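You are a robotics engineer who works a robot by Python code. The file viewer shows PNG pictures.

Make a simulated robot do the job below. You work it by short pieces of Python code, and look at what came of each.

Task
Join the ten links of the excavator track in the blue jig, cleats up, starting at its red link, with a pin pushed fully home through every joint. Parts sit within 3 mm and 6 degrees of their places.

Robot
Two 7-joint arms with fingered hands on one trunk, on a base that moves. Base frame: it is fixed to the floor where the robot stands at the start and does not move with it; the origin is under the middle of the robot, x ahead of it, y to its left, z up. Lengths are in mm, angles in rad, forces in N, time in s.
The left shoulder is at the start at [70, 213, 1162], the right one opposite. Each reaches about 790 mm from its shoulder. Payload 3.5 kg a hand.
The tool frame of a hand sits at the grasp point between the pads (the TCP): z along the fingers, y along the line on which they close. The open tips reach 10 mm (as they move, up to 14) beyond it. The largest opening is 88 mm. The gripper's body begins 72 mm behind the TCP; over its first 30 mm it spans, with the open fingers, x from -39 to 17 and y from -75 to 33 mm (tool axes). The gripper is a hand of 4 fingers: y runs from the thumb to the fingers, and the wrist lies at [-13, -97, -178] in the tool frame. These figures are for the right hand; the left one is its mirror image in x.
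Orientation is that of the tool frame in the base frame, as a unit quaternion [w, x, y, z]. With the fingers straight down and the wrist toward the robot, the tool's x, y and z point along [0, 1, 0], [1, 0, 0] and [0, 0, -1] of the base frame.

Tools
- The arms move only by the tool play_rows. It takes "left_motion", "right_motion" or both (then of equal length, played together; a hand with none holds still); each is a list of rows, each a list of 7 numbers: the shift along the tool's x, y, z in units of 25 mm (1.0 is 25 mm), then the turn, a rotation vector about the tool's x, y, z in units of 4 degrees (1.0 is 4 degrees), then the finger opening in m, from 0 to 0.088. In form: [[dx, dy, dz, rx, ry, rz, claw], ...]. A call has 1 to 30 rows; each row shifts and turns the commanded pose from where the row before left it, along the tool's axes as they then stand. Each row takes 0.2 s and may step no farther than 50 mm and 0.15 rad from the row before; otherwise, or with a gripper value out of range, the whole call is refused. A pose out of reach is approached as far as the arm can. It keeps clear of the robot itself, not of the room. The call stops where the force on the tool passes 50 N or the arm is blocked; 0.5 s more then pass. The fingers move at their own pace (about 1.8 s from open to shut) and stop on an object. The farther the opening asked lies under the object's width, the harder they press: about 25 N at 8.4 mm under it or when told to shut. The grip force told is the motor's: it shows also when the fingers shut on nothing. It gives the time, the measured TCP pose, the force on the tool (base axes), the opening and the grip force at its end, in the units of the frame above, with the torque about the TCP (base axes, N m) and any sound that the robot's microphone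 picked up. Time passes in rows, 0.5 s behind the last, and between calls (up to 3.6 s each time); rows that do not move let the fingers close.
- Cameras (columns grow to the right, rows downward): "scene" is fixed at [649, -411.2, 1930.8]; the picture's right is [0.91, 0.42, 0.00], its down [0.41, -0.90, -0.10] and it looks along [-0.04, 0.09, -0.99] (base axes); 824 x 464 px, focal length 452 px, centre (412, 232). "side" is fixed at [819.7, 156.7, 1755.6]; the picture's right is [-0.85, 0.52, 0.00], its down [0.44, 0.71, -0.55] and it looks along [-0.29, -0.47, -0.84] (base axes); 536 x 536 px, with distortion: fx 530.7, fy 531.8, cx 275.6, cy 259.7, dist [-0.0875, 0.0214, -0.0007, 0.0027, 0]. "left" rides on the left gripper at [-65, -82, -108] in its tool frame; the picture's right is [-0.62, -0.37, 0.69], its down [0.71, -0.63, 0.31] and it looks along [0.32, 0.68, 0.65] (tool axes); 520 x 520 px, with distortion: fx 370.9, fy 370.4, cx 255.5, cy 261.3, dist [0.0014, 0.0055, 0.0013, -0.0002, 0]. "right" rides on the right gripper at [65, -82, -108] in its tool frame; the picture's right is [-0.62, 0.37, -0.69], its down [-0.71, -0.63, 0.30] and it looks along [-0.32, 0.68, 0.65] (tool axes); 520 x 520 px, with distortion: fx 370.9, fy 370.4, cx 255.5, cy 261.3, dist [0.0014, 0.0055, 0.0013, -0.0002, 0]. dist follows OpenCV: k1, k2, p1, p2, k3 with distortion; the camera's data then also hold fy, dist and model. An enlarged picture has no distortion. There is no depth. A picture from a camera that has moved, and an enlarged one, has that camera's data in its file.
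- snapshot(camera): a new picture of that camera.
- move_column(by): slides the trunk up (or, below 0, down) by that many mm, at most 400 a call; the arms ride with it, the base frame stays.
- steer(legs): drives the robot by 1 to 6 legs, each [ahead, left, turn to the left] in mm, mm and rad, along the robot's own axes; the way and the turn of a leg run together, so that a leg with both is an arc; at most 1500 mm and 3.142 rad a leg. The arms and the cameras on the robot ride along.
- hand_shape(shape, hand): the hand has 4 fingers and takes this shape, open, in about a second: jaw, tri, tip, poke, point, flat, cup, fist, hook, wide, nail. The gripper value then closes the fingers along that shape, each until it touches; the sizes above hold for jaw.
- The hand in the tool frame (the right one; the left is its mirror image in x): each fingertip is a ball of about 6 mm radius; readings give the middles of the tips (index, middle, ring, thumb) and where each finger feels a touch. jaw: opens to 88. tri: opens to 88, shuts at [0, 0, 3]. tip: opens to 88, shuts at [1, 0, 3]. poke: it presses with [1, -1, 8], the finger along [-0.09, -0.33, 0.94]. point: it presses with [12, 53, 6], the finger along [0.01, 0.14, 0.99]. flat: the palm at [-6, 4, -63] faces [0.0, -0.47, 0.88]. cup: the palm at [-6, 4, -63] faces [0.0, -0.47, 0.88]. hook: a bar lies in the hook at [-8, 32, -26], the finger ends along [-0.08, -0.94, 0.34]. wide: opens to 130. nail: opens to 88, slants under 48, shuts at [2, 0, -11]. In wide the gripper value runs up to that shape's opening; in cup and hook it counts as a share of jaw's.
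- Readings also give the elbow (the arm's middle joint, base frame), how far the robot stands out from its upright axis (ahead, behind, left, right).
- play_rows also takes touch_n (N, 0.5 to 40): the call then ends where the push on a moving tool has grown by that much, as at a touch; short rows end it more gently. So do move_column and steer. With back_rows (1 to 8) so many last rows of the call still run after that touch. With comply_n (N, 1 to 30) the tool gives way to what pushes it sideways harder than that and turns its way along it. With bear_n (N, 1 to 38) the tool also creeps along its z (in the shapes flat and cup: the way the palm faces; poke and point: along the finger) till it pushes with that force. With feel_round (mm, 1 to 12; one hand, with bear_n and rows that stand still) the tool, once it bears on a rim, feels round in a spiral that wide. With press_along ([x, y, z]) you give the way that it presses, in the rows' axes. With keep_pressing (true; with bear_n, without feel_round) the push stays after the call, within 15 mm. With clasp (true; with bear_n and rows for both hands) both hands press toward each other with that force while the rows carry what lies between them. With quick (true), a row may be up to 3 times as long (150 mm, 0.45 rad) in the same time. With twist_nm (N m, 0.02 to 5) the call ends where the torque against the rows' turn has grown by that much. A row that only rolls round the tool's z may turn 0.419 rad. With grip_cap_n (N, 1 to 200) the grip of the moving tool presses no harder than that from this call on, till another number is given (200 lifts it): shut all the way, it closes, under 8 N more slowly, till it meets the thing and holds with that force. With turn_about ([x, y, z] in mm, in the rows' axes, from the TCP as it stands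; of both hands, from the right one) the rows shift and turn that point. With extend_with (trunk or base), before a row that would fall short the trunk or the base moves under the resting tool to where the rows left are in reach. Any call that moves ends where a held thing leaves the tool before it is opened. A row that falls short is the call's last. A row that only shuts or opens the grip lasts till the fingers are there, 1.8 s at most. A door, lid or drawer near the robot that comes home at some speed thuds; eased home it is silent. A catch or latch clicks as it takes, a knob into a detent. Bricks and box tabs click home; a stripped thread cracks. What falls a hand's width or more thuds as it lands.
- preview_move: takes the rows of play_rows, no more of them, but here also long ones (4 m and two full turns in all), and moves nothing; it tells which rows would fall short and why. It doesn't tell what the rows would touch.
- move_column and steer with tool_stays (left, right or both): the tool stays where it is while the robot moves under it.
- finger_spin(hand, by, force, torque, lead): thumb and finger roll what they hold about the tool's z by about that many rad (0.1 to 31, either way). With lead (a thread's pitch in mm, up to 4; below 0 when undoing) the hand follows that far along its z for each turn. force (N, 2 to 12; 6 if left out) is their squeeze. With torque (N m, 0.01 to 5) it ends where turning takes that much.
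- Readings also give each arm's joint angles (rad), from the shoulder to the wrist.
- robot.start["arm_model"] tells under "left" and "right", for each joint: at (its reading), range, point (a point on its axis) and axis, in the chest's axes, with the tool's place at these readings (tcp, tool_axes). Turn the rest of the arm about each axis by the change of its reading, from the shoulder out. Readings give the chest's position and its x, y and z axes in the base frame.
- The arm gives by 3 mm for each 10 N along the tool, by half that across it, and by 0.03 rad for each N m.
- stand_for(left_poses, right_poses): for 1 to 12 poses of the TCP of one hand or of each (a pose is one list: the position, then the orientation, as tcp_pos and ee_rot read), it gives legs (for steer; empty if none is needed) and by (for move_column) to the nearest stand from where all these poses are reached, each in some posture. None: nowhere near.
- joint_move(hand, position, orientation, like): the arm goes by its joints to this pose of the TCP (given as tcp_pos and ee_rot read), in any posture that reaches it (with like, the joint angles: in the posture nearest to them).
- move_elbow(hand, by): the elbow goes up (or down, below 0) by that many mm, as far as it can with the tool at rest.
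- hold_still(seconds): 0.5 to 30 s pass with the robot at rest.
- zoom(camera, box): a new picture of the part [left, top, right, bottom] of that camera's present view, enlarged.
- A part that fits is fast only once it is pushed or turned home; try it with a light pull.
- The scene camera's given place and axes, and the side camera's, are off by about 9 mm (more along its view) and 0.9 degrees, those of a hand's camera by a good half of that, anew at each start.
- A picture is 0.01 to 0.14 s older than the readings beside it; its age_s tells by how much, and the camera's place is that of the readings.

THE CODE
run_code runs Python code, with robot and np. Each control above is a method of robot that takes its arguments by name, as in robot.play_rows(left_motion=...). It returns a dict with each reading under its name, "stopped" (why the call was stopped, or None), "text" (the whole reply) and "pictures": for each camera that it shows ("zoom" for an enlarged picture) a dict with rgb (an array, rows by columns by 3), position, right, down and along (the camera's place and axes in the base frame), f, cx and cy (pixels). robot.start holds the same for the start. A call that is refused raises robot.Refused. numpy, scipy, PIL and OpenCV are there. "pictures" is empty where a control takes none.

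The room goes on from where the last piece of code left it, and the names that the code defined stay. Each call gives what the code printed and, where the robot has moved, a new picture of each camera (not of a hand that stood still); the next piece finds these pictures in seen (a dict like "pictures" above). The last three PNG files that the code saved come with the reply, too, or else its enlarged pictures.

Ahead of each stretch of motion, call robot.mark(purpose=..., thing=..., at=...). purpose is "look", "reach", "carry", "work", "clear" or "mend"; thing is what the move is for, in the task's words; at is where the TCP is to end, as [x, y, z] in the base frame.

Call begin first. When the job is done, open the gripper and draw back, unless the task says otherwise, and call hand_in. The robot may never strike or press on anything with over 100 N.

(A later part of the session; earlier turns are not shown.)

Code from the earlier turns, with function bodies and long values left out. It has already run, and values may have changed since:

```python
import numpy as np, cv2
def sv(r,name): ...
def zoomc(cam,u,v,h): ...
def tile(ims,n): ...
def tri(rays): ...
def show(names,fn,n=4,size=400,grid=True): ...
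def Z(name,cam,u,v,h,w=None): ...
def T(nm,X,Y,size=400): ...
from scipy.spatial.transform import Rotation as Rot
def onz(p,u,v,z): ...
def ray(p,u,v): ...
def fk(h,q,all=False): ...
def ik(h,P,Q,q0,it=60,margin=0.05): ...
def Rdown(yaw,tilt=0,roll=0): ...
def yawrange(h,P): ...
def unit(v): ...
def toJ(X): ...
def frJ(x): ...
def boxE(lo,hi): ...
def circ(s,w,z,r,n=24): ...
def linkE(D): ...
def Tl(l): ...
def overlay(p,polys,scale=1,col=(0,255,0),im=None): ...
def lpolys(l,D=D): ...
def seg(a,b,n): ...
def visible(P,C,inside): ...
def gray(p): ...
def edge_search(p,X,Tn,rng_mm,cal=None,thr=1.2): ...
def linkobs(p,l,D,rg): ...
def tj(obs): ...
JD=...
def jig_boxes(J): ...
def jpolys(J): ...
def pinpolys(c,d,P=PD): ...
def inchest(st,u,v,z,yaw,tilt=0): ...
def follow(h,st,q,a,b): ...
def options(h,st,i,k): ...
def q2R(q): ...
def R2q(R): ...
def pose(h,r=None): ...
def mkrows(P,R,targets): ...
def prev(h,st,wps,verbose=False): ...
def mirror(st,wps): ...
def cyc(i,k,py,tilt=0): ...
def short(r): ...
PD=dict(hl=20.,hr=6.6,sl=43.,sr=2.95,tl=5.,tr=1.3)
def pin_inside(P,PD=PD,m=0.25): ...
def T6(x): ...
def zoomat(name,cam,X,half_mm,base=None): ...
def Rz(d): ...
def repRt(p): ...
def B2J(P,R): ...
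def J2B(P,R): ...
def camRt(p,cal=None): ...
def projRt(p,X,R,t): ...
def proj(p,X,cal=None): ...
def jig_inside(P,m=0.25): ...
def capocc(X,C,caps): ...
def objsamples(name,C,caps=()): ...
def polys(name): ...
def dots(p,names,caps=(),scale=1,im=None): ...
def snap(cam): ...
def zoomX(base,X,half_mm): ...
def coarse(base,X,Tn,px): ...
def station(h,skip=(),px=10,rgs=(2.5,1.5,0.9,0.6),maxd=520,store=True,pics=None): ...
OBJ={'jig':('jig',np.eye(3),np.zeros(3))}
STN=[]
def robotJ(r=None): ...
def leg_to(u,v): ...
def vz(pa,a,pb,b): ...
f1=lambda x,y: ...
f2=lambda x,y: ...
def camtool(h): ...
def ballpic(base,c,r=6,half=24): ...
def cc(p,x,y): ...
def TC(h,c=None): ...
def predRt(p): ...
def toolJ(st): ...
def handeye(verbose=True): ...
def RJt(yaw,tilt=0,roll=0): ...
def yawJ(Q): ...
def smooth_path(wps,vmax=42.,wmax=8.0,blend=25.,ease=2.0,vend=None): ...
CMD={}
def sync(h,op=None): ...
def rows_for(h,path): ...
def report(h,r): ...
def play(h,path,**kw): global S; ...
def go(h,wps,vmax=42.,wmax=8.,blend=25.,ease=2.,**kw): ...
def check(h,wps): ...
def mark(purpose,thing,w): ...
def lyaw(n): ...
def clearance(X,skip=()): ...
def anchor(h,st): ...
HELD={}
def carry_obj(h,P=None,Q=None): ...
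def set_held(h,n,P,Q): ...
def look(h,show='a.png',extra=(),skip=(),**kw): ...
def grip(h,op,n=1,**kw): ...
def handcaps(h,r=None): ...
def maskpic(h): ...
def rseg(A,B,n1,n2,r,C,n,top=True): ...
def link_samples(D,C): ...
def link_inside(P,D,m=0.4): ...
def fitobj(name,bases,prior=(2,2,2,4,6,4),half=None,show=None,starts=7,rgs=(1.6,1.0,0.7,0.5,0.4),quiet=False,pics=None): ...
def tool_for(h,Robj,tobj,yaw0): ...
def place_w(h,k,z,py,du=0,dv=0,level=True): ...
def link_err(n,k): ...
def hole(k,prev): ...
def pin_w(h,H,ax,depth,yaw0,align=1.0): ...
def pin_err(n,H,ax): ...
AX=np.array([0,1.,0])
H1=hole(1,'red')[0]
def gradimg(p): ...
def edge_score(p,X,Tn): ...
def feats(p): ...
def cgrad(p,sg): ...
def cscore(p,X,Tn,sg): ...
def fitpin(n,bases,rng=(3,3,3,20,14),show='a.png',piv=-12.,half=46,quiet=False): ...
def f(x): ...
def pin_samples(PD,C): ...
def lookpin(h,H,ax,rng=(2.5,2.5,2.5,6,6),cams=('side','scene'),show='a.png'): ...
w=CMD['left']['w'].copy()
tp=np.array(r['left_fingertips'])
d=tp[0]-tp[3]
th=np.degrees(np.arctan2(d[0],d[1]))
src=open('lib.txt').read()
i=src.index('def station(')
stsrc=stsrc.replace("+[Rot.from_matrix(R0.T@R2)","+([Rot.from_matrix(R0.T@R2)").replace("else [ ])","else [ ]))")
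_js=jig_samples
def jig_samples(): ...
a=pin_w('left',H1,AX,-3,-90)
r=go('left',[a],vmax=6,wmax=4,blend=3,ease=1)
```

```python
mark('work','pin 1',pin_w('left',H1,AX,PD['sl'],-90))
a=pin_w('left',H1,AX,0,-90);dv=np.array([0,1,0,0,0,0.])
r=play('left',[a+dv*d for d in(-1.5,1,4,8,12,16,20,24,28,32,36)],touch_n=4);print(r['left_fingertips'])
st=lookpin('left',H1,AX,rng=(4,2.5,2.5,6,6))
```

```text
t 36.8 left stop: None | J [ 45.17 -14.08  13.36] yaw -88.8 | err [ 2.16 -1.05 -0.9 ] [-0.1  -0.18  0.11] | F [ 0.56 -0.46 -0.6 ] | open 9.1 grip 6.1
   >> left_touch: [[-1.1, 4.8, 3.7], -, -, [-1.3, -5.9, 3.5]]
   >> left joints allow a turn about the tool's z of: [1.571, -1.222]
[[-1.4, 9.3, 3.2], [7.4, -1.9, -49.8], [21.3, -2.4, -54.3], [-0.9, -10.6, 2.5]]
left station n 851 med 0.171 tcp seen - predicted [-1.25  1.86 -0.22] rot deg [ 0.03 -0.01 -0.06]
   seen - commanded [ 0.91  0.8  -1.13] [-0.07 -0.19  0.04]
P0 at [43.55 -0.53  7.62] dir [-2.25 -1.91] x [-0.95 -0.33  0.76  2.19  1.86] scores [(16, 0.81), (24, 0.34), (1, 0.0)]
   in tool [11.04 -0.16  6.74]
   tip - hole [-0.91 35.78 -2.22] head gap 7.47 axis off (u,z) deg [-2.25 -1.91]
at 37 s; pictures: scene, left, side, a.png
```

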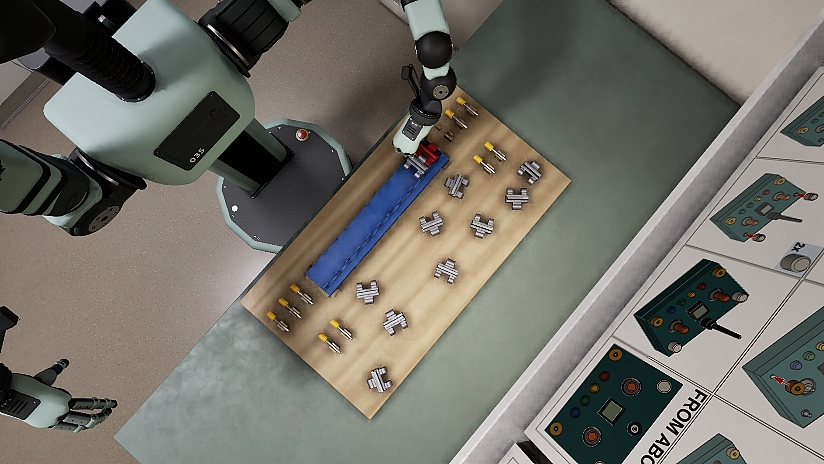

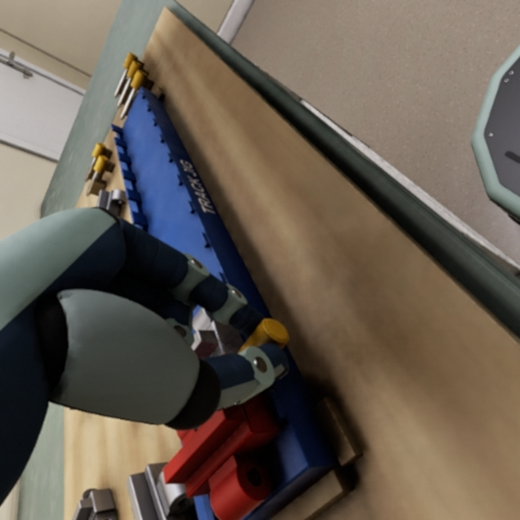

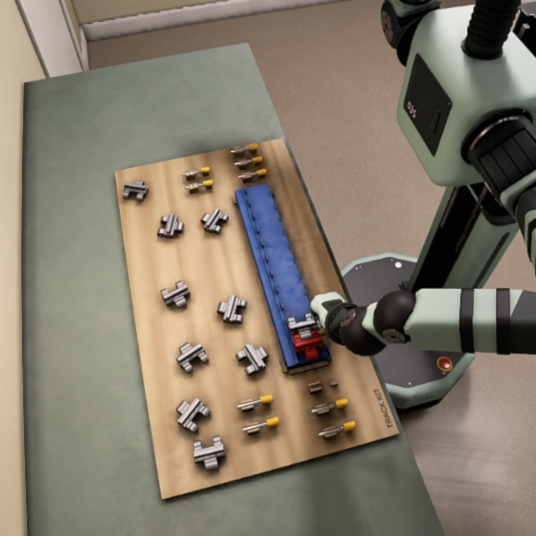

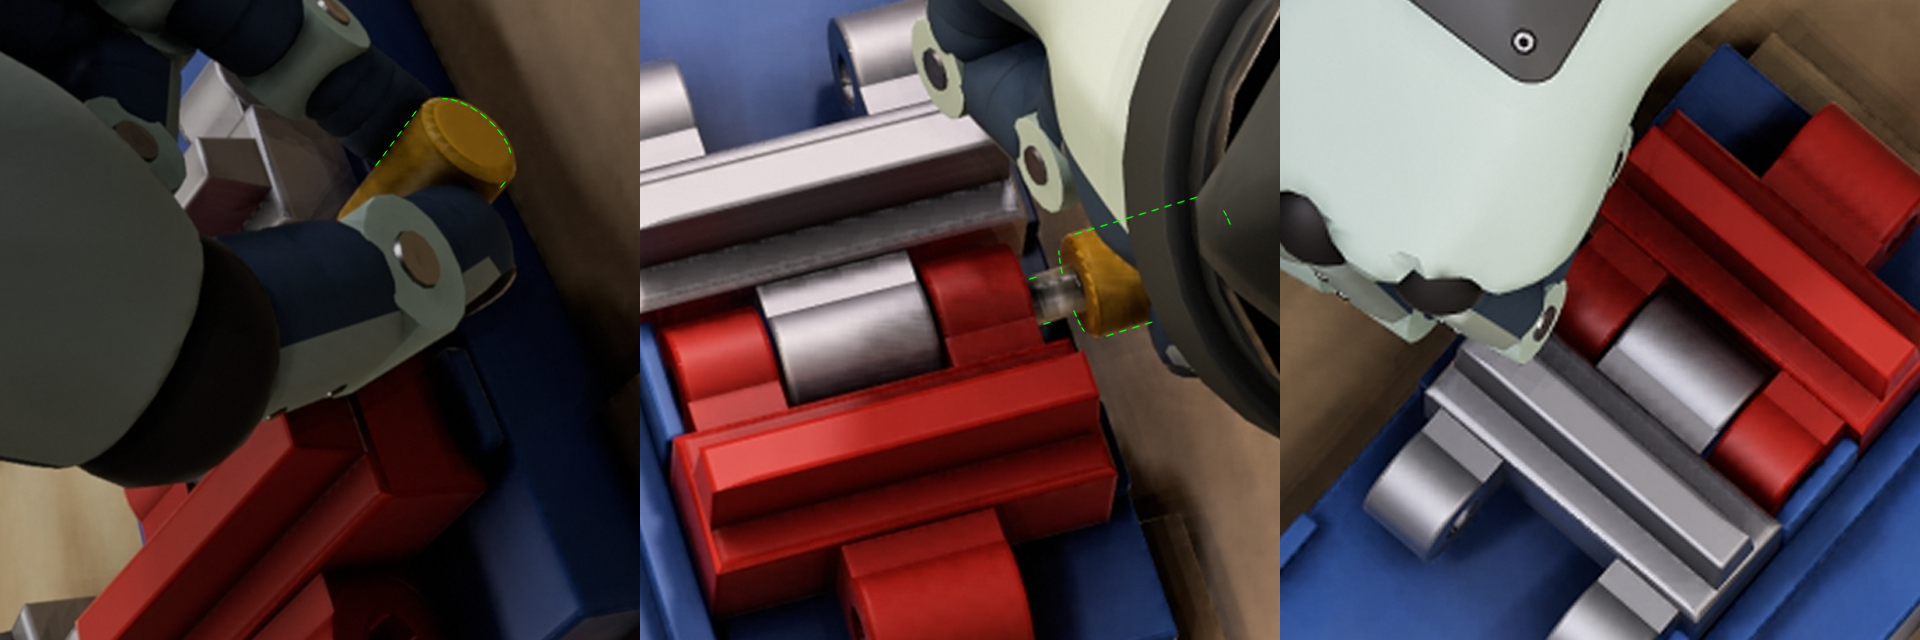

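```python
w=CMD['left']['w'].copy()+[-0.6,0,0.6,0,0,0]
r=play('left',[w+dv*d for d in(1.5,3,4.5,6,7.5,9,10.5,12)],touch_n=7,grip_cap_n=12);print(r['left_fingertips'])
st=lookpin('left',H1,AX,rng=(5,1.5,1.5,2,2))
```

```text
t 38.4 left stop: stopped in row 5 (left hand): the force on the tool changed by as much as was asked; the commanded pose now lies on the row's line, as far along as the tool got | J [44.22 -9.94 15.88] yaw -88.9 | err [ 0.9  -9.71  2.15] [ 0.18  0.22 -0.03] | F [-0.09 -1.07  5.1 ] | open 6.7 grip 4.9
   >> left_touch: [[-0.9, 1.6, 4.8], -, -, [-1.8, -5.1, 3.3]]
   >> left joints allow a turn about the tool's z of: [1.571, -1.396]
   >> stopped in row 5 (left hand): the force on the tool changed by as much as was asked; the commanded pose now lies on the row's line, as far along as the tool got
[[-1.8, 3.9, 1.6], [6.8, -2.8, -45.0], [20.6, -4.7, -51.2], [-0.9, -6.0, 1.3]]
left station n 955 med 0.150 tcp seen - predicted [-0.54  1.83  0.13] rot deg [ 0.11 -0.14 -0.01]
   seen - commanded [-0.54  1.83  0.13] [ 6.55  0.19 -0.01]
P0 at [41.72  5.34 11.51] dir [-3.39 -1.5 ] x [ 1.76  1.28  0.96  1.17 -0.02] scores [(5, 0.52), (18, 0.17), (3, 0.0)]
   in tool [12.89 -1.71  6.01]
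   tip - hole [-3.61 41.62  1.99] head gap 1.59 axis off (u,z) deg [-3.39 -1.5 ]
at 38 s; pictures: scene, left, side, a.png
```

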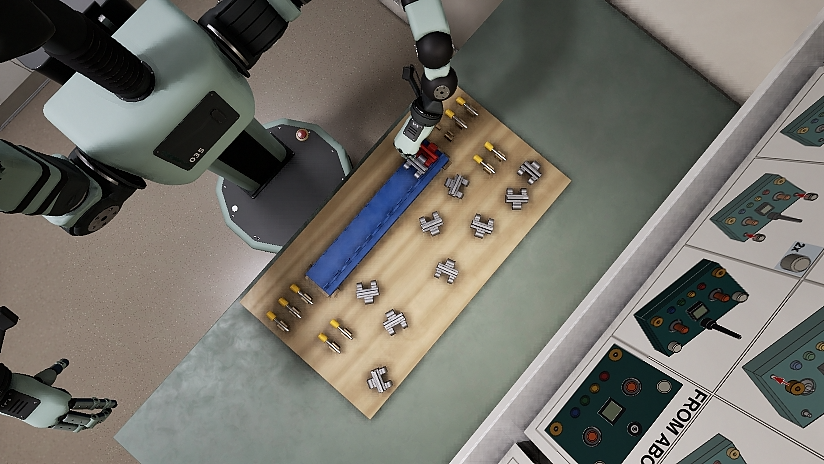

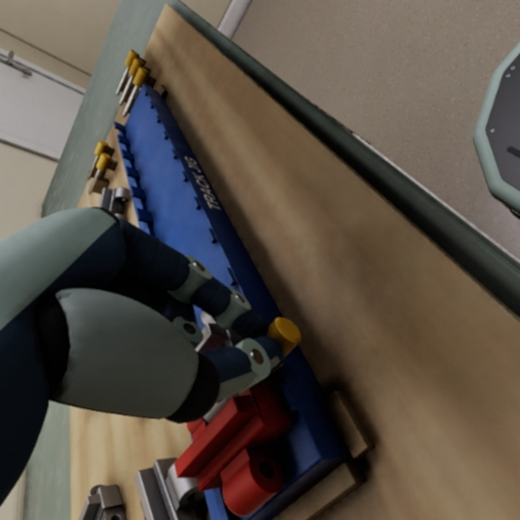

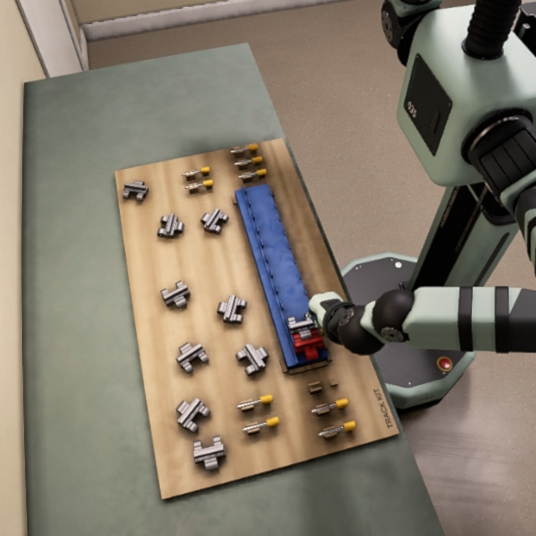

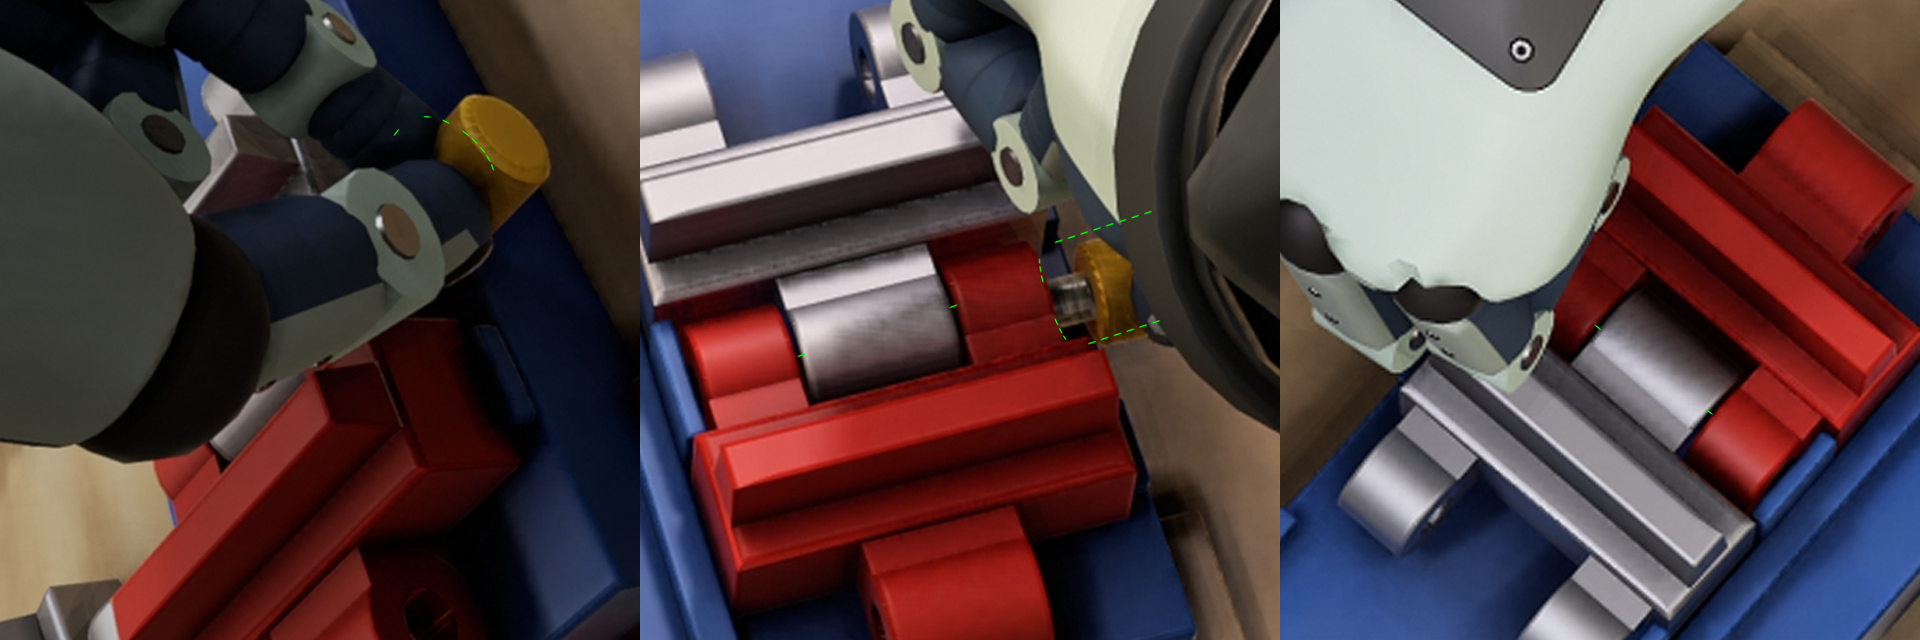

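```python
def tiltJ(Q):
    y=yawJ(Q);M=RJt(y).T@Q;return np.degrees(np.arctan2(M[0,2],M[2,2]))
def sync(h,op=None):
    P,Q=B2J(*pose(h));y=yawJ(Q)
    if h in CMD:y=CMD[h]['w'][3]+((y-CMD[h]['w'][3]+180)%360-180)
    CMD[h]=dict(w=np.r_[P,y,tiltJ(Q),op if op is not None else CMD[h]['w'][5]],B=pose(h))
def anchor(h,st):
    P,Q=toolJ(st);w=CMD[h]['w'];y=w[3]+((yawJ(Q)-w[3]+180)%360-180)
    print('   seen - commanded',P-w[:3],np.degrees(Rot.from_matrix(Q@RJt(w[3],w[4]).T).as_rotvec()))
    CMD[h]=dict(w=np.r_[P,y,tiltJ(Q),w[5]],B=J2B(P,Q))
anchor('left',st);HELD.pop('left');print(CMD['left']['w'])
def pingap(n,H,bases,g0=4,rng=(6,.8,.8,.5,.5),show='a.png'):
    OBJ[n]=('pin',Rz(90),H-AX*g0);zs=fitpin(n,bases,rng=rng,show=show,half=40);pin_err(n,H,AX);return (H-OBJ[n][2])@AX
gap=pingap('P0',H1,[st['pics'][0],snap('side')],g0=7)
```

```text
seen - commanded [0. 0. 0.] [ 6.55  0.19 -0.  ]
[ 43.68  -8.11  16.01 -88.94   6.55   0.  ]
P0 at [42.54  0.78  7.3 ] dir [0.16 0.04] x [ 0.84  0.26 -1.1  -0.16 -0.04] scores [(21, 0.76), (16, 0.34)]
   tip - hole [-0.1  37.14 -1.06] head gap 6.16 axis off (u,z) deg [0.16 0.04]
at 38 s; pictures: a.png
```

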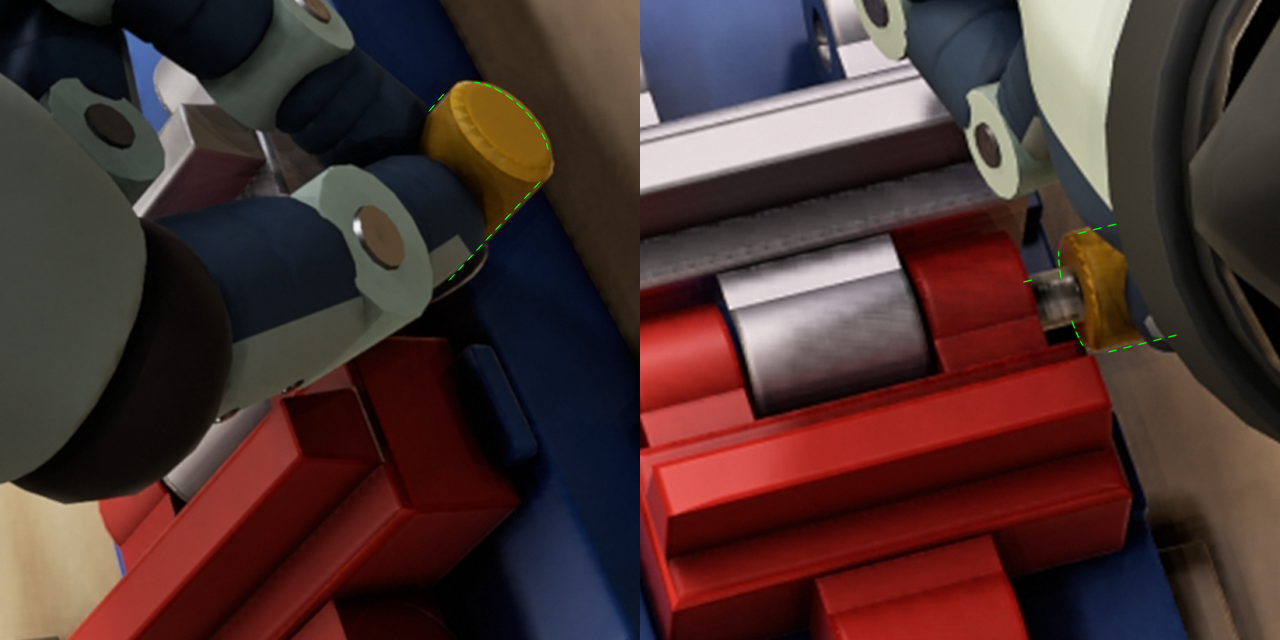

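```python
w=CMD['left']['w'].copy();g=np.array([43.4,-11.6,10.5,-90,5,24.])
mark('mend','pin 1',g)
r=play('left',[[*w[:5],24],[*(w+(g-w)*[.5,.7,.2,.5,.5,0])[:5],24],g])
r=play('left',[[*g[:5],0]]*4,grip_cap_n=15);print(r['left_fingertips'])
st=station('left',skip=['P0']);anchor('left',st);gap=pingap('P0',H1,[st['pics'][0],snap('side')],g0=6);set_held('left','P0',*toolJ(st))
```

```text
t 40.0 left stop: None | J [ 44.88 -12.8    7.1 ] yaw -89.9 | err [ 1.48 -1.2  -3.4 ] [-0.16  0.14  0.14] | F [-0.27 -0.5  -0.2 ] | open 24.1 grip 0.1
   >> left joints allow a turn about the tool's z of: [1.571, -1.396]
t 42.0 left stop: None | J [ 43.15 -13.01   7.5 ] yaw -89.7 | err [-0.25 -1.41 -3.  ] [-0.18  0.25  0.27] | F [-0.56  0.46  0.4 ] | open 7.9 grip 14.8
   >> left_touch: [[-1.0, 7.3, 2.0], -, -, [-0.2, -5.1, 1.6]]
   >> left joints allow a turn about the tool's z of: [1.571, -1.396]
[[-1.0, 10.3, 2.5], [7.2, -3.2, -47.4], [20.9, -5.6, -52.0], [0.1, -8.3, 2.5]]
left station n 797 med 0.169 tcp seen - predicted [-0.91  1.64 -0.03] rot deg [ 0.13 -0.18 -0.01]
   seen - commanded [-1.16  0.23 -3.02] [-0.05  0.07  0.26]
P0 at [43.35  0.85  8.85] dir [-0.08 -0.05] x [-0.09 -0.6   0.47  0.08  0.05] scores [(17, 0.79), (11, 0.22)]
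   tip - hole [ 0.53 37.21  0.42] head gap 6.09 axis off (u,z) deg [-0.08 -0.05]
   in tool [12.28  1.16 -0.32]
at 42 s; pictures: scene, left, side, a.png
```

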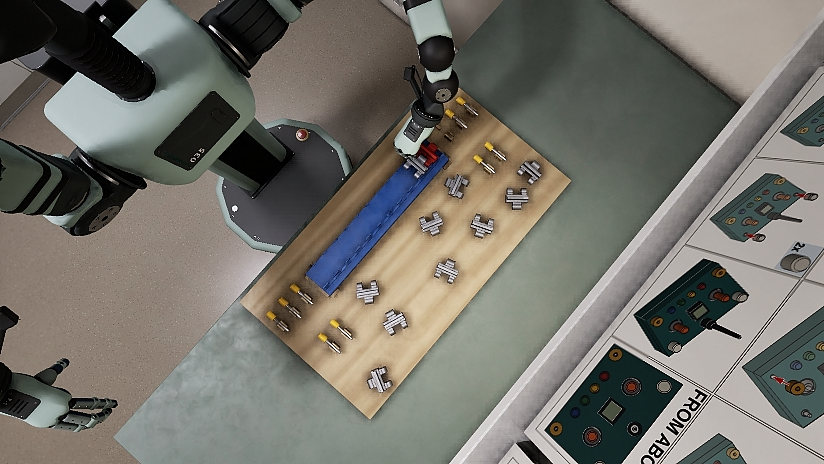

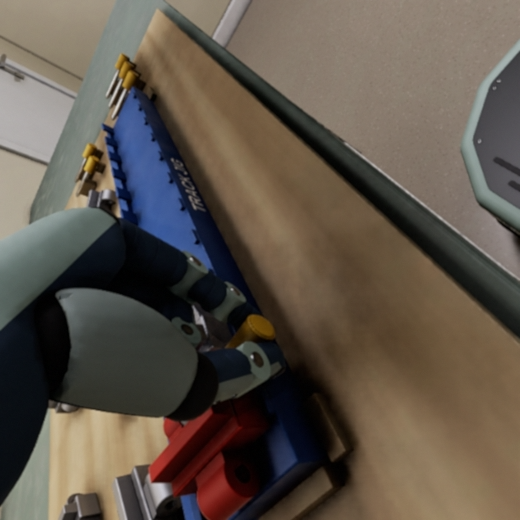

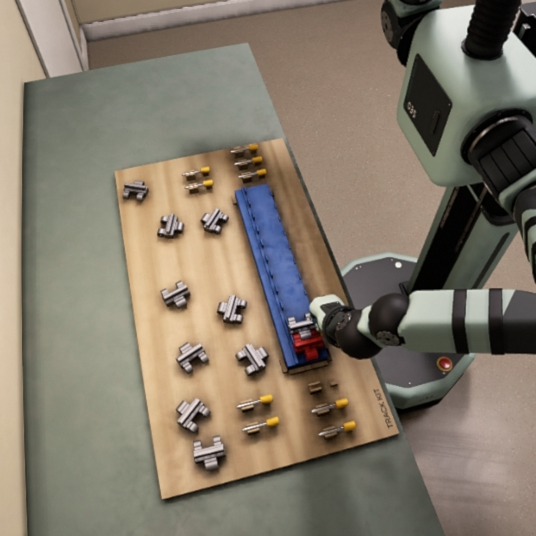

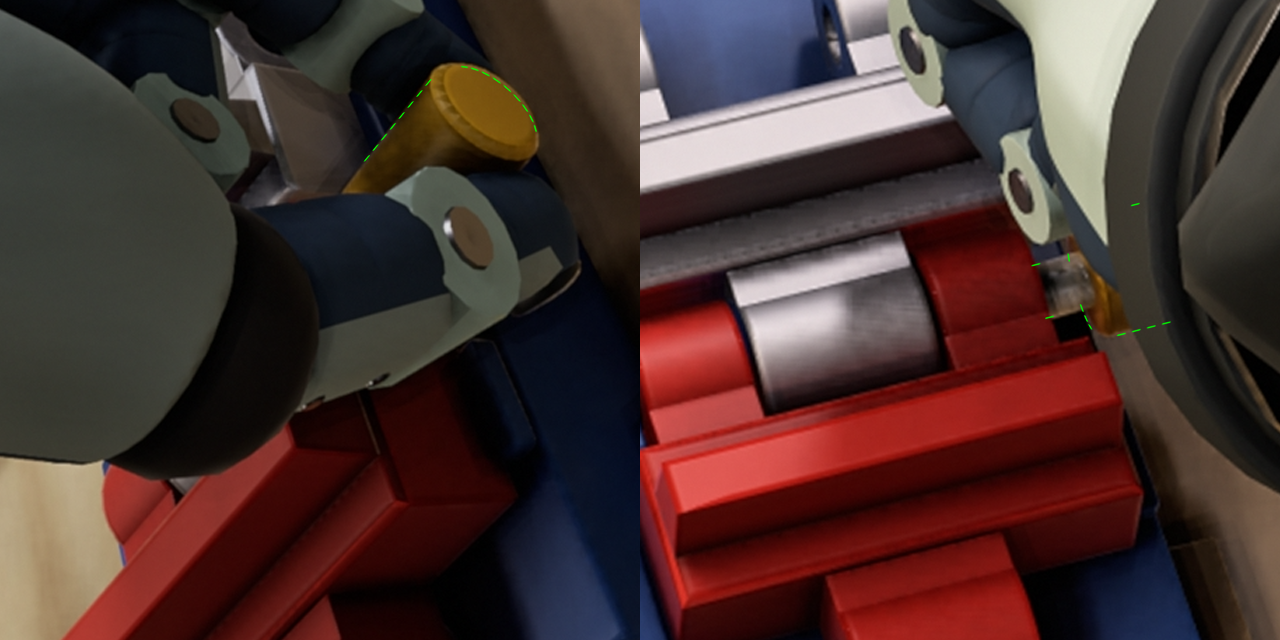

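```python
mark('work','pin 1',CMD['left']['w']+dv*7)
w=CMD['left']['w'].copy()+[0.3,0,1.2,0,0,0]
r=play('left',[w+dv*d for d in(1,2.5,4,5.5,7,8.5)],touch_n=12);print(r['left_fingertips'],r['left_wrist_torque'])
st=station('left',skip=['P0']);P,Q=toolJ(st);print(P);gap=pingap('P0',H1,[st['pics'][0],snap('side')],g0=3)
```

```text
t 43.5 left stop: None | J [43.03 -5.34  9.42] yaw -89.7 | err [ 0.49 -2.47  0.75] [-0.46  0.09  0.  ] | F [-2.56 -3.6   0.1 ] | open 7.3 grip 14.8
   >> left_touch: [[-1.0, 6.3, 1.7], -, -, [0.3, -6.2, 2.1]]
   >> left joints allow a turn about the tool's z of: [1.745, -1.571]
[[-1.3, 9.3, 3.1], [6.6, -1.6, -48.3], [20.6, -3.9, -54.9], [-1.4, -8.9, 2.2]] [0.02, 0.0, 0.01]
left station n 881 med 0.169 tcp seen - predicted [-0.61  0.61 -1.86] rot deg [ 0.35 -0.1  -0.02]
[42.42 -4.73  7.56]
P0 at [43.61  6.55  8.7 ] dir [0.2  0.06] x [ 2.61 -0.81  0.3  -0.2  -0.06] scores [(19, 0.83), (7, 0.06)]
   tip - hole [ 0.99 42.91  0.36] head gap 0.39 axis off (u,z) deg [0.2  0.06]
at 44 s; pictures: scene, left, side, a.png
```

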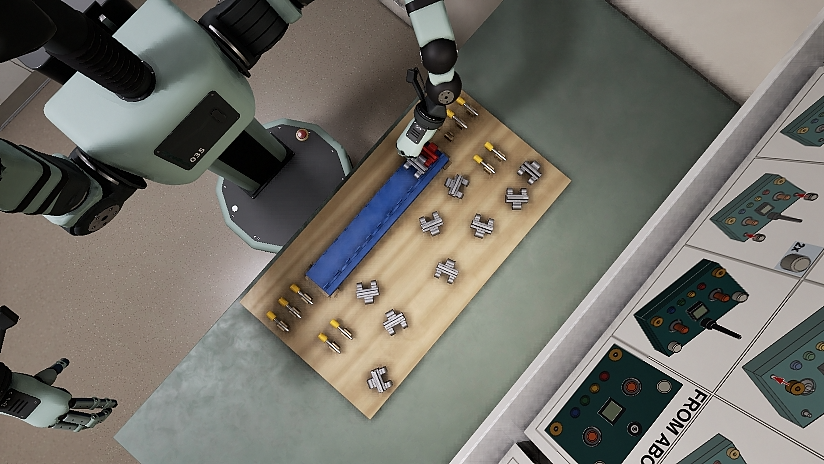

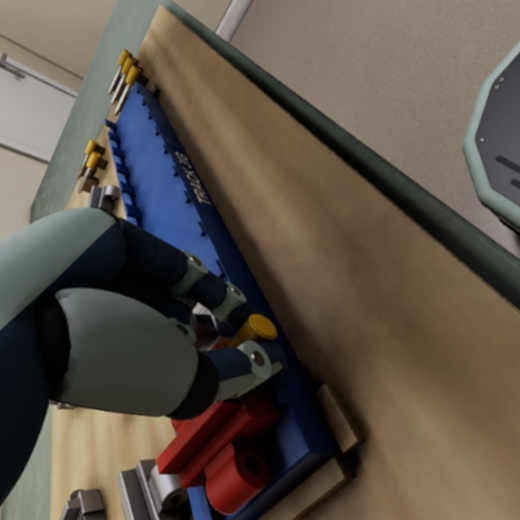

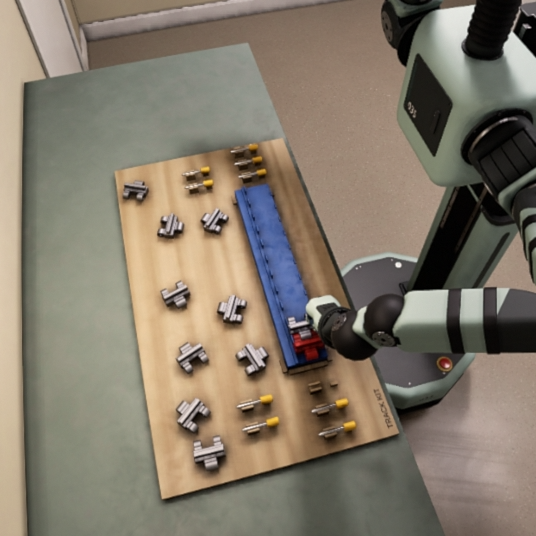

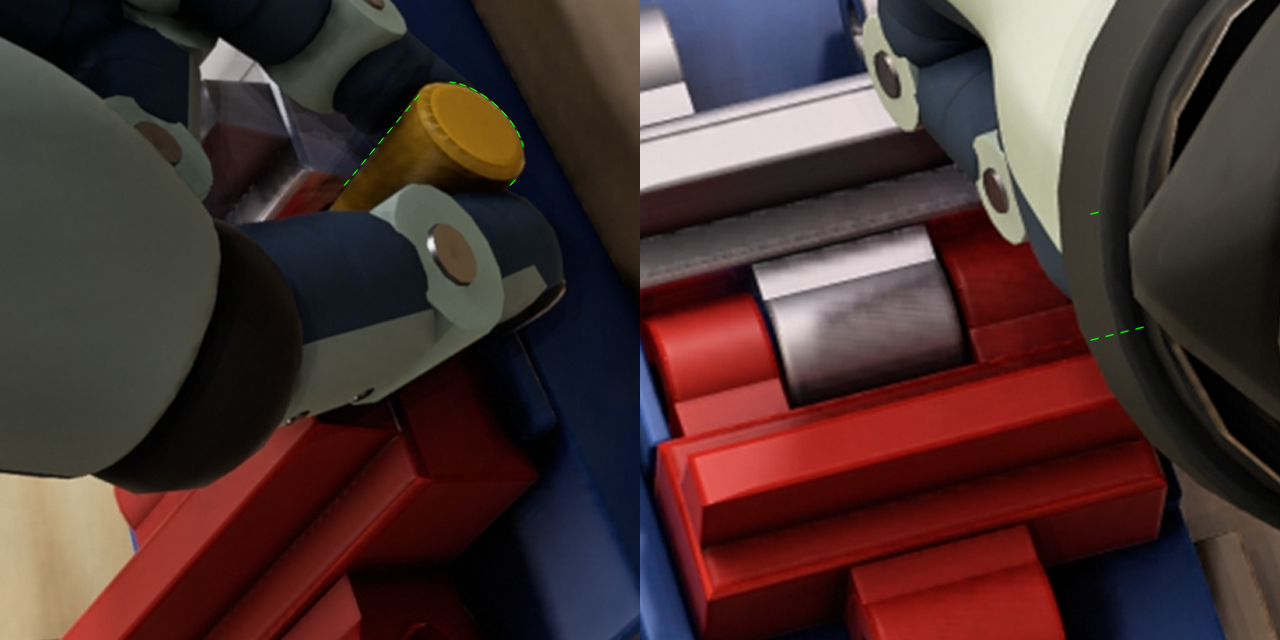

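```python
w=CMD['left']['w'].copy()+[-0.5,0,0.8,0,0,0]
r=play('left',[w+dv*d for d in(1,2,3,4)],touch_n=7);print(r['left_fingertips'],r['left_wrist_torque'])
st=station('left',skip=['P0']);P,Q=toolJ(st);print(P);gap=pingap('P0',H1,[st['pics'][0],snap('side')],g0=1,rng=(3,.8,.8,.5,.5))
```

```text
t 44.5 left stop: None | J [42.22 -3.37  8.92] yaw -89.7 | err [ 0.18 -4.51 -0.56] [-0.57  0.07  0.  ] | F [-0.14 -7.78 -2.3 ] | open 7.2 grip 15.0
   >> left_touch: [[-1.1, 6.3, 1.5], -, -, [-0.8, -5.9, 3.0]]
   >> left joints allow a turn about the tool's z of: [1.745, -1.571]
[[-0.4, 10.1, 3.1], [6.6, -1.6, -48.3], [20.6, -3.9, -54.9], [-2.1, -9.3, 2.8]] [0.01, 0.01, -0.02]
left station n 870 med 0.158 tcp seen - predicted [-0.08  0.4  -1.42] rot deg [ 0.32 -0.08 -0.05]
[42.14 -2.98  7.49]
P0 at [43.09  6.76  8.62] dir [-0.11 -0.12] x [ 0.82 -0.35  0.26  0.11  0.12] scores [(21, 0.8), (3, 0.0)]
   tip - hole [ 0.25 43.12  0.14] head gap 0.18 axis off (u,z) deg [-0.11 -0.12]
at 45 s; pictures: scene, side, a.png
```

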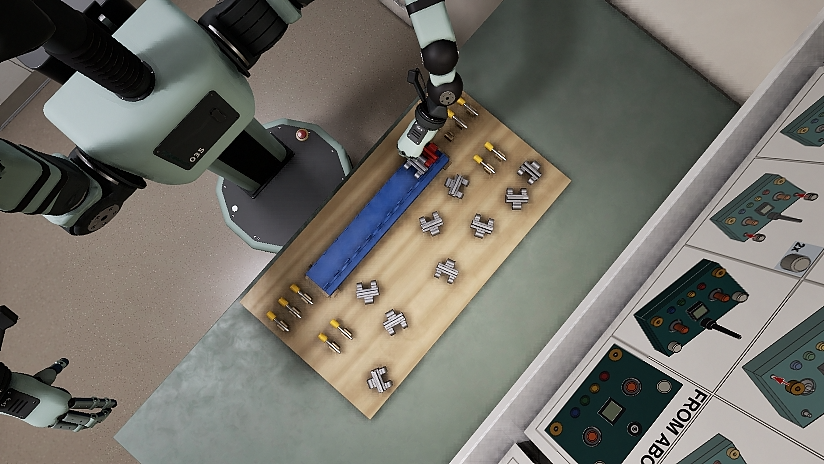

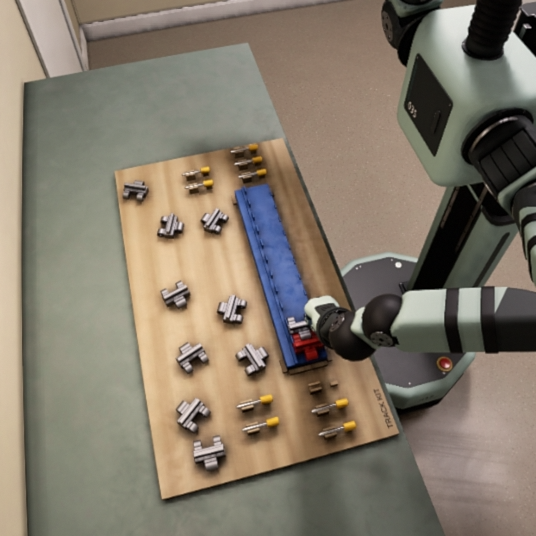

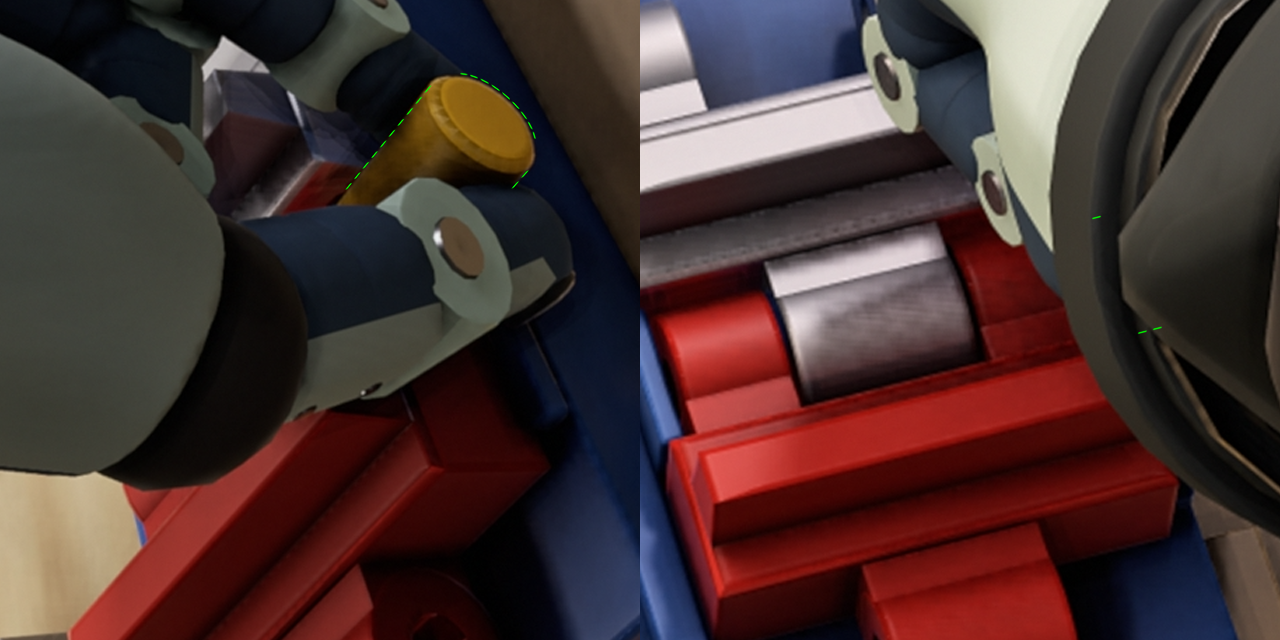

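```python
w=CMD['left']['w'].copy()
r=play('left',[w-dv*d for d in(2.5,5,6.5,7.5,7.5,7.5)]);print(r['left_fingertips'])
st=station('left',skip=['P0']);P,Q=toolJ(st);print(P);gap=pingap('P0',H1,[st['pics'][0],snap('side')],g0=1,rng=(3,.8,.8,.5,.5))
```

```text
t 45.8 left stop: None | J [42.94 -6.43  9.52] yaw -89.6 | err [ 0.9  -0.06  0.05] [-0.12  0.13  0.12] | F [-1.78  1.03 -4.3 ] | open 7.6 grip 15.2
   >> left_touch: [[-1.4, 8.1, 2.3], -, -, [0.1, -4.8, 2.4]]
   >> left joints allow a turn about the tool's z of: [1.571, -1.571]
[[-0.4, 10.1, 3.1], [6.6, -1.6, -48.3], [20.6, -3.9, -54.9], [-0.2, -9.0, 3.3]]
left station n 873 med 0.161 tcp seen - predicted [-1.06  1.22 -1.34] rot deg [ 0.21 -0.08 -0.07]
[41.88 -5.2   8.18]
P0 at [43.18  6.49  8.8 ] dir [-0.04 -0.06] x [ 0.55 -0.42  0.42  0.04  0.06] scores [(19, 0.84), (6, 0.0)]
   tip - hole [ 0.38 42.85  0.36] head gap 0.45 axis off (u,z) deg [-0.04 -0.06]
at 46 s; pictures: scene, side, a.png
```

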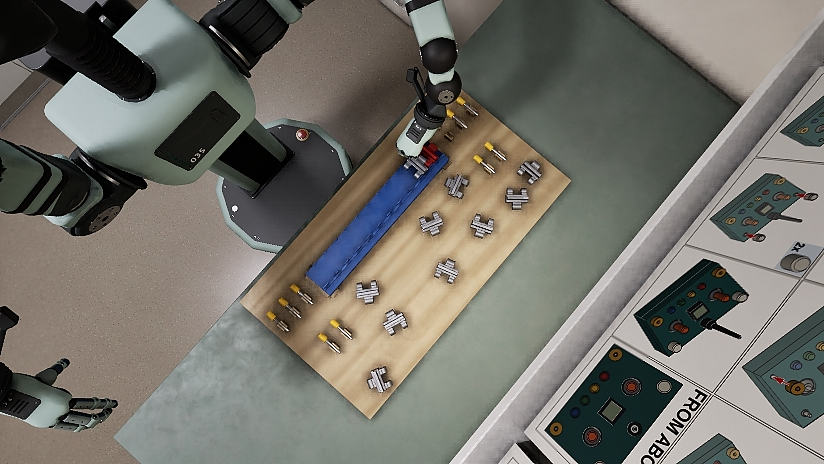

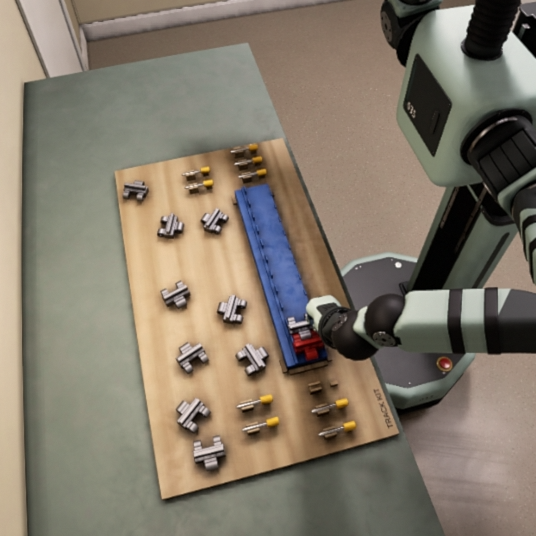

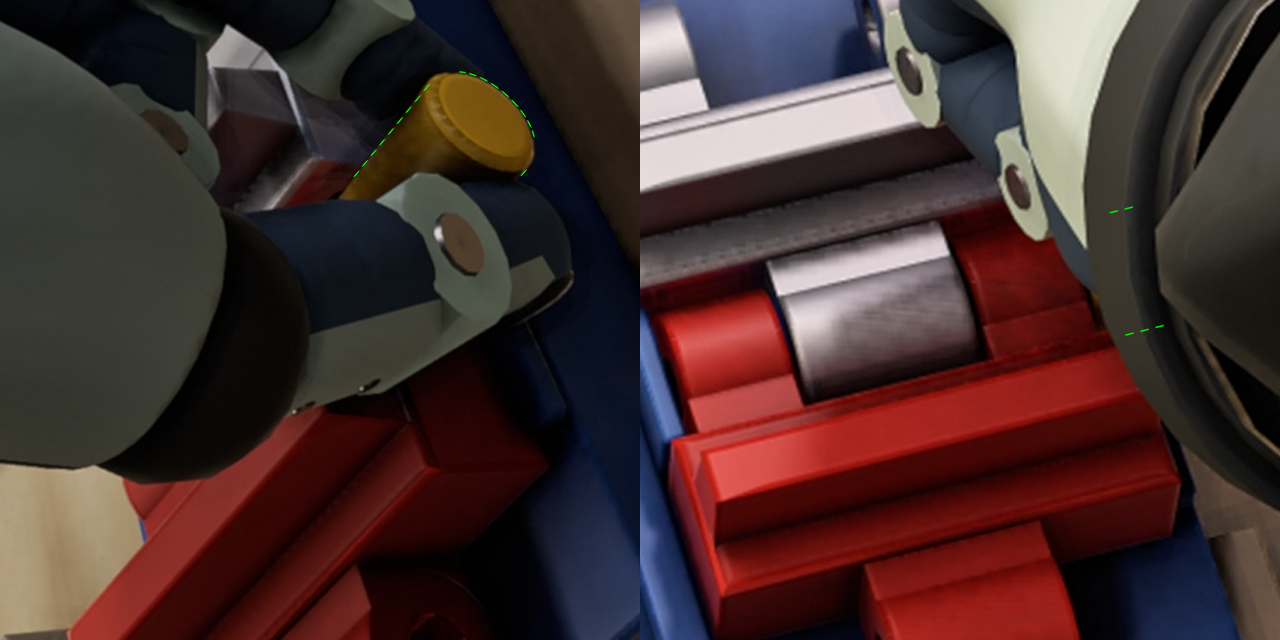

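```python
HELD.pop('left',None);OBJ['P0']=('pin',Rz(90),H1-AX*0.2)
GZ=15.6
def linkgrasp(n,py):
    t=OBJ[n][2];return np.array([t[0],t[1],t[2]+GZ,py+lyaw(n),0,64.])
def up(w,z,op=None):
    w=np.array(w,float);w[2]=z
    if op is not None:w[5]=op
    return w
g=linkgrasp('L4',180);u2=JD['u0']+2*JD['pit'];print(g)
print(check('left',[up(CMD['left']['w'],50),up(g,40),g,up(g,50),[u2,29,60,180,0,41],[u2,29,15,180,0,41],[u2,29,55,180,0,41],[-86,2,45,-90,0,26],[-86,2,-4,-90,0,26],[79,-55,12,-90,0,0],[79,-3,12,-90,0,0]]))
print(check('left',[up(CMD['left']['w'],50),up(g,40),g,up(g,50),[u2,29,60,180,0,41],[u2,29,15,180,0,41],[u2,29,55,180,0,41],[-86,2,45,90,0,26],[-86,2,-4,90,0,26],[79,-55,12,90,0,0],[79,-3,12,90,0,0]]))
```

```text
[ 69.75 235.24  -6.93  21.87   0.    64.  ]
every row is in reach
every row is in reach
at 46 s; pictures: scene, side
```

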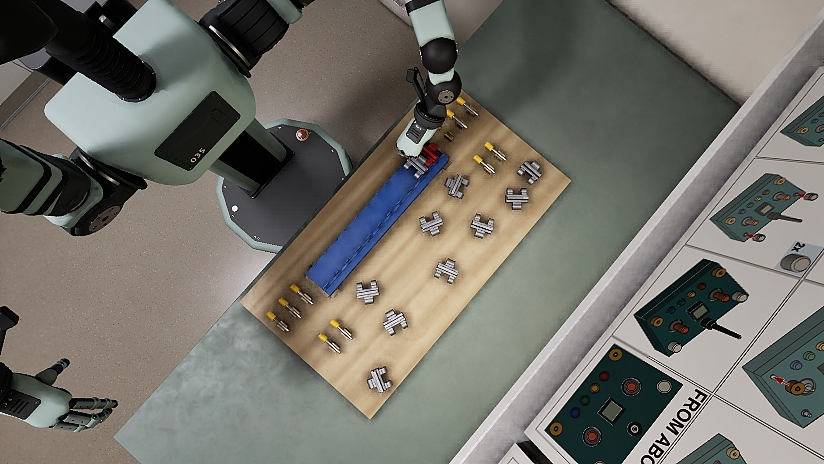

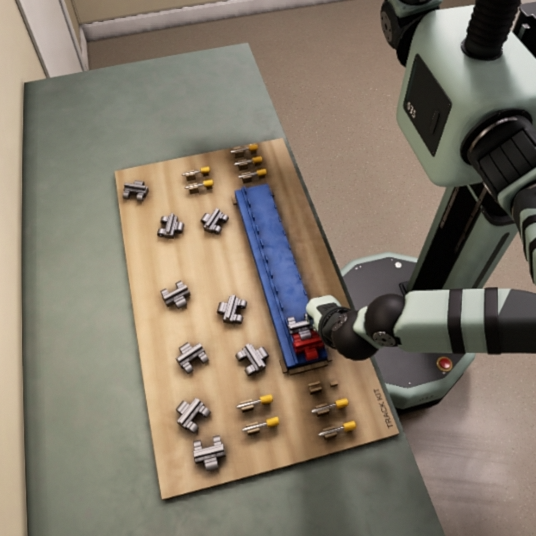

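```python
def release_pin(h,k,op=24):
    w=CMD[h]['w'].copy();mark('clear','pin %d'%k,up(w,50));r=grip(h,op,grip_cap_n=200);return w
def reach_link(h,n,k,py,fromw):
    g=linkgrasp(n,py);mark('reach','track link %d'%k,g);a=up(fromw,52,30)-[0,3,0,0,0,0]
    r=go(h,[a,up(g,42),g],vmax=36,blend=22);st=look(h,show=None);P,Q=toolJ(st);print('   link in tool',Q.T@(OBJ[n][2]-P),r[h+'_fingertips']);return g,st
def fixedfit(n,k,extra=(),**kw):
    fitobj(n,list(extra)+[snap('side'),snap('scene')],prior=(1,1,.3,1,1,2),starts=3,**kw);link_err(n,k)
w=release_pin('left',1)
g,st=reach_link('left','L4',2,180,w)
fixedfit('L6',1);gap=pingap('P0',H1,[snap('side'),snap('scene')],g0=1,rng=(3,.8,.8,.5,.5))
```

```text
t 47.8 left stop: None | J [43.07 -6.49  8.61] yaw -89.6 | err [ 1.02 -0.13 -0.86] [-0.12  0.13  0.12] | F [-0.76  1.13  0.5 ] | open 25.6 grip 0.0
   >> left joints allow a turn about the tool's z of: [1.571, -1.571]
t 51.8 left stop: None | J [ 71.78 233.41  -6.86] yaw 21.7 | err [ 2.03 -1.83  0.06] [-0.06  0.16 -0.14] | F [-0.68 -0.52  0.3 ] | open 63.5 grip 0.0
   >> left joints allow a turn about the tool's z of: [1.92, -0.873]
left station n 174 med 0.125 tcp seen - predicted [ 1.62 -0.26 -0.03] rot deg [ 0.02 -0.02 -0.02]
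   seen - commanded [ 3.65 -2.09  0.03] [-0.04  0.14 -0.16]
   link in tool [ 2.58  3.29 15.64] [[-0.4, 37.8, 2.9], [7.2, -3.3, -39.6], [20.9, -5.1, -47.5], [0.0, -39.1, 3.0]]
L6 at [60.89 29.39 -0.14] yaw,pitch,roll [-0.5  -0.03  0.01] n [163, 77] scores [0.5  0.5  0.42] sd [0.04 0.04 0.09 0.2  0.16 0.08]
   link 1 off its place by [-0.02  0.39 -0.14] knuckle [-0.02  0.55 -0.15]
P0 at [43.02  6.71  7.88] dir [0.03 0.02] x [ 0.77 -0.25 -0.52 -0.03 -0.02] scores [(25, 0.81), (30, 0.23)]
   tip - hole [ 0.28 43.07 -0.5 ] head gap 0.23 axis off (u,z) deg [0.03 0.02]
at 52 s; pictures: scene, left, side, a.png
```

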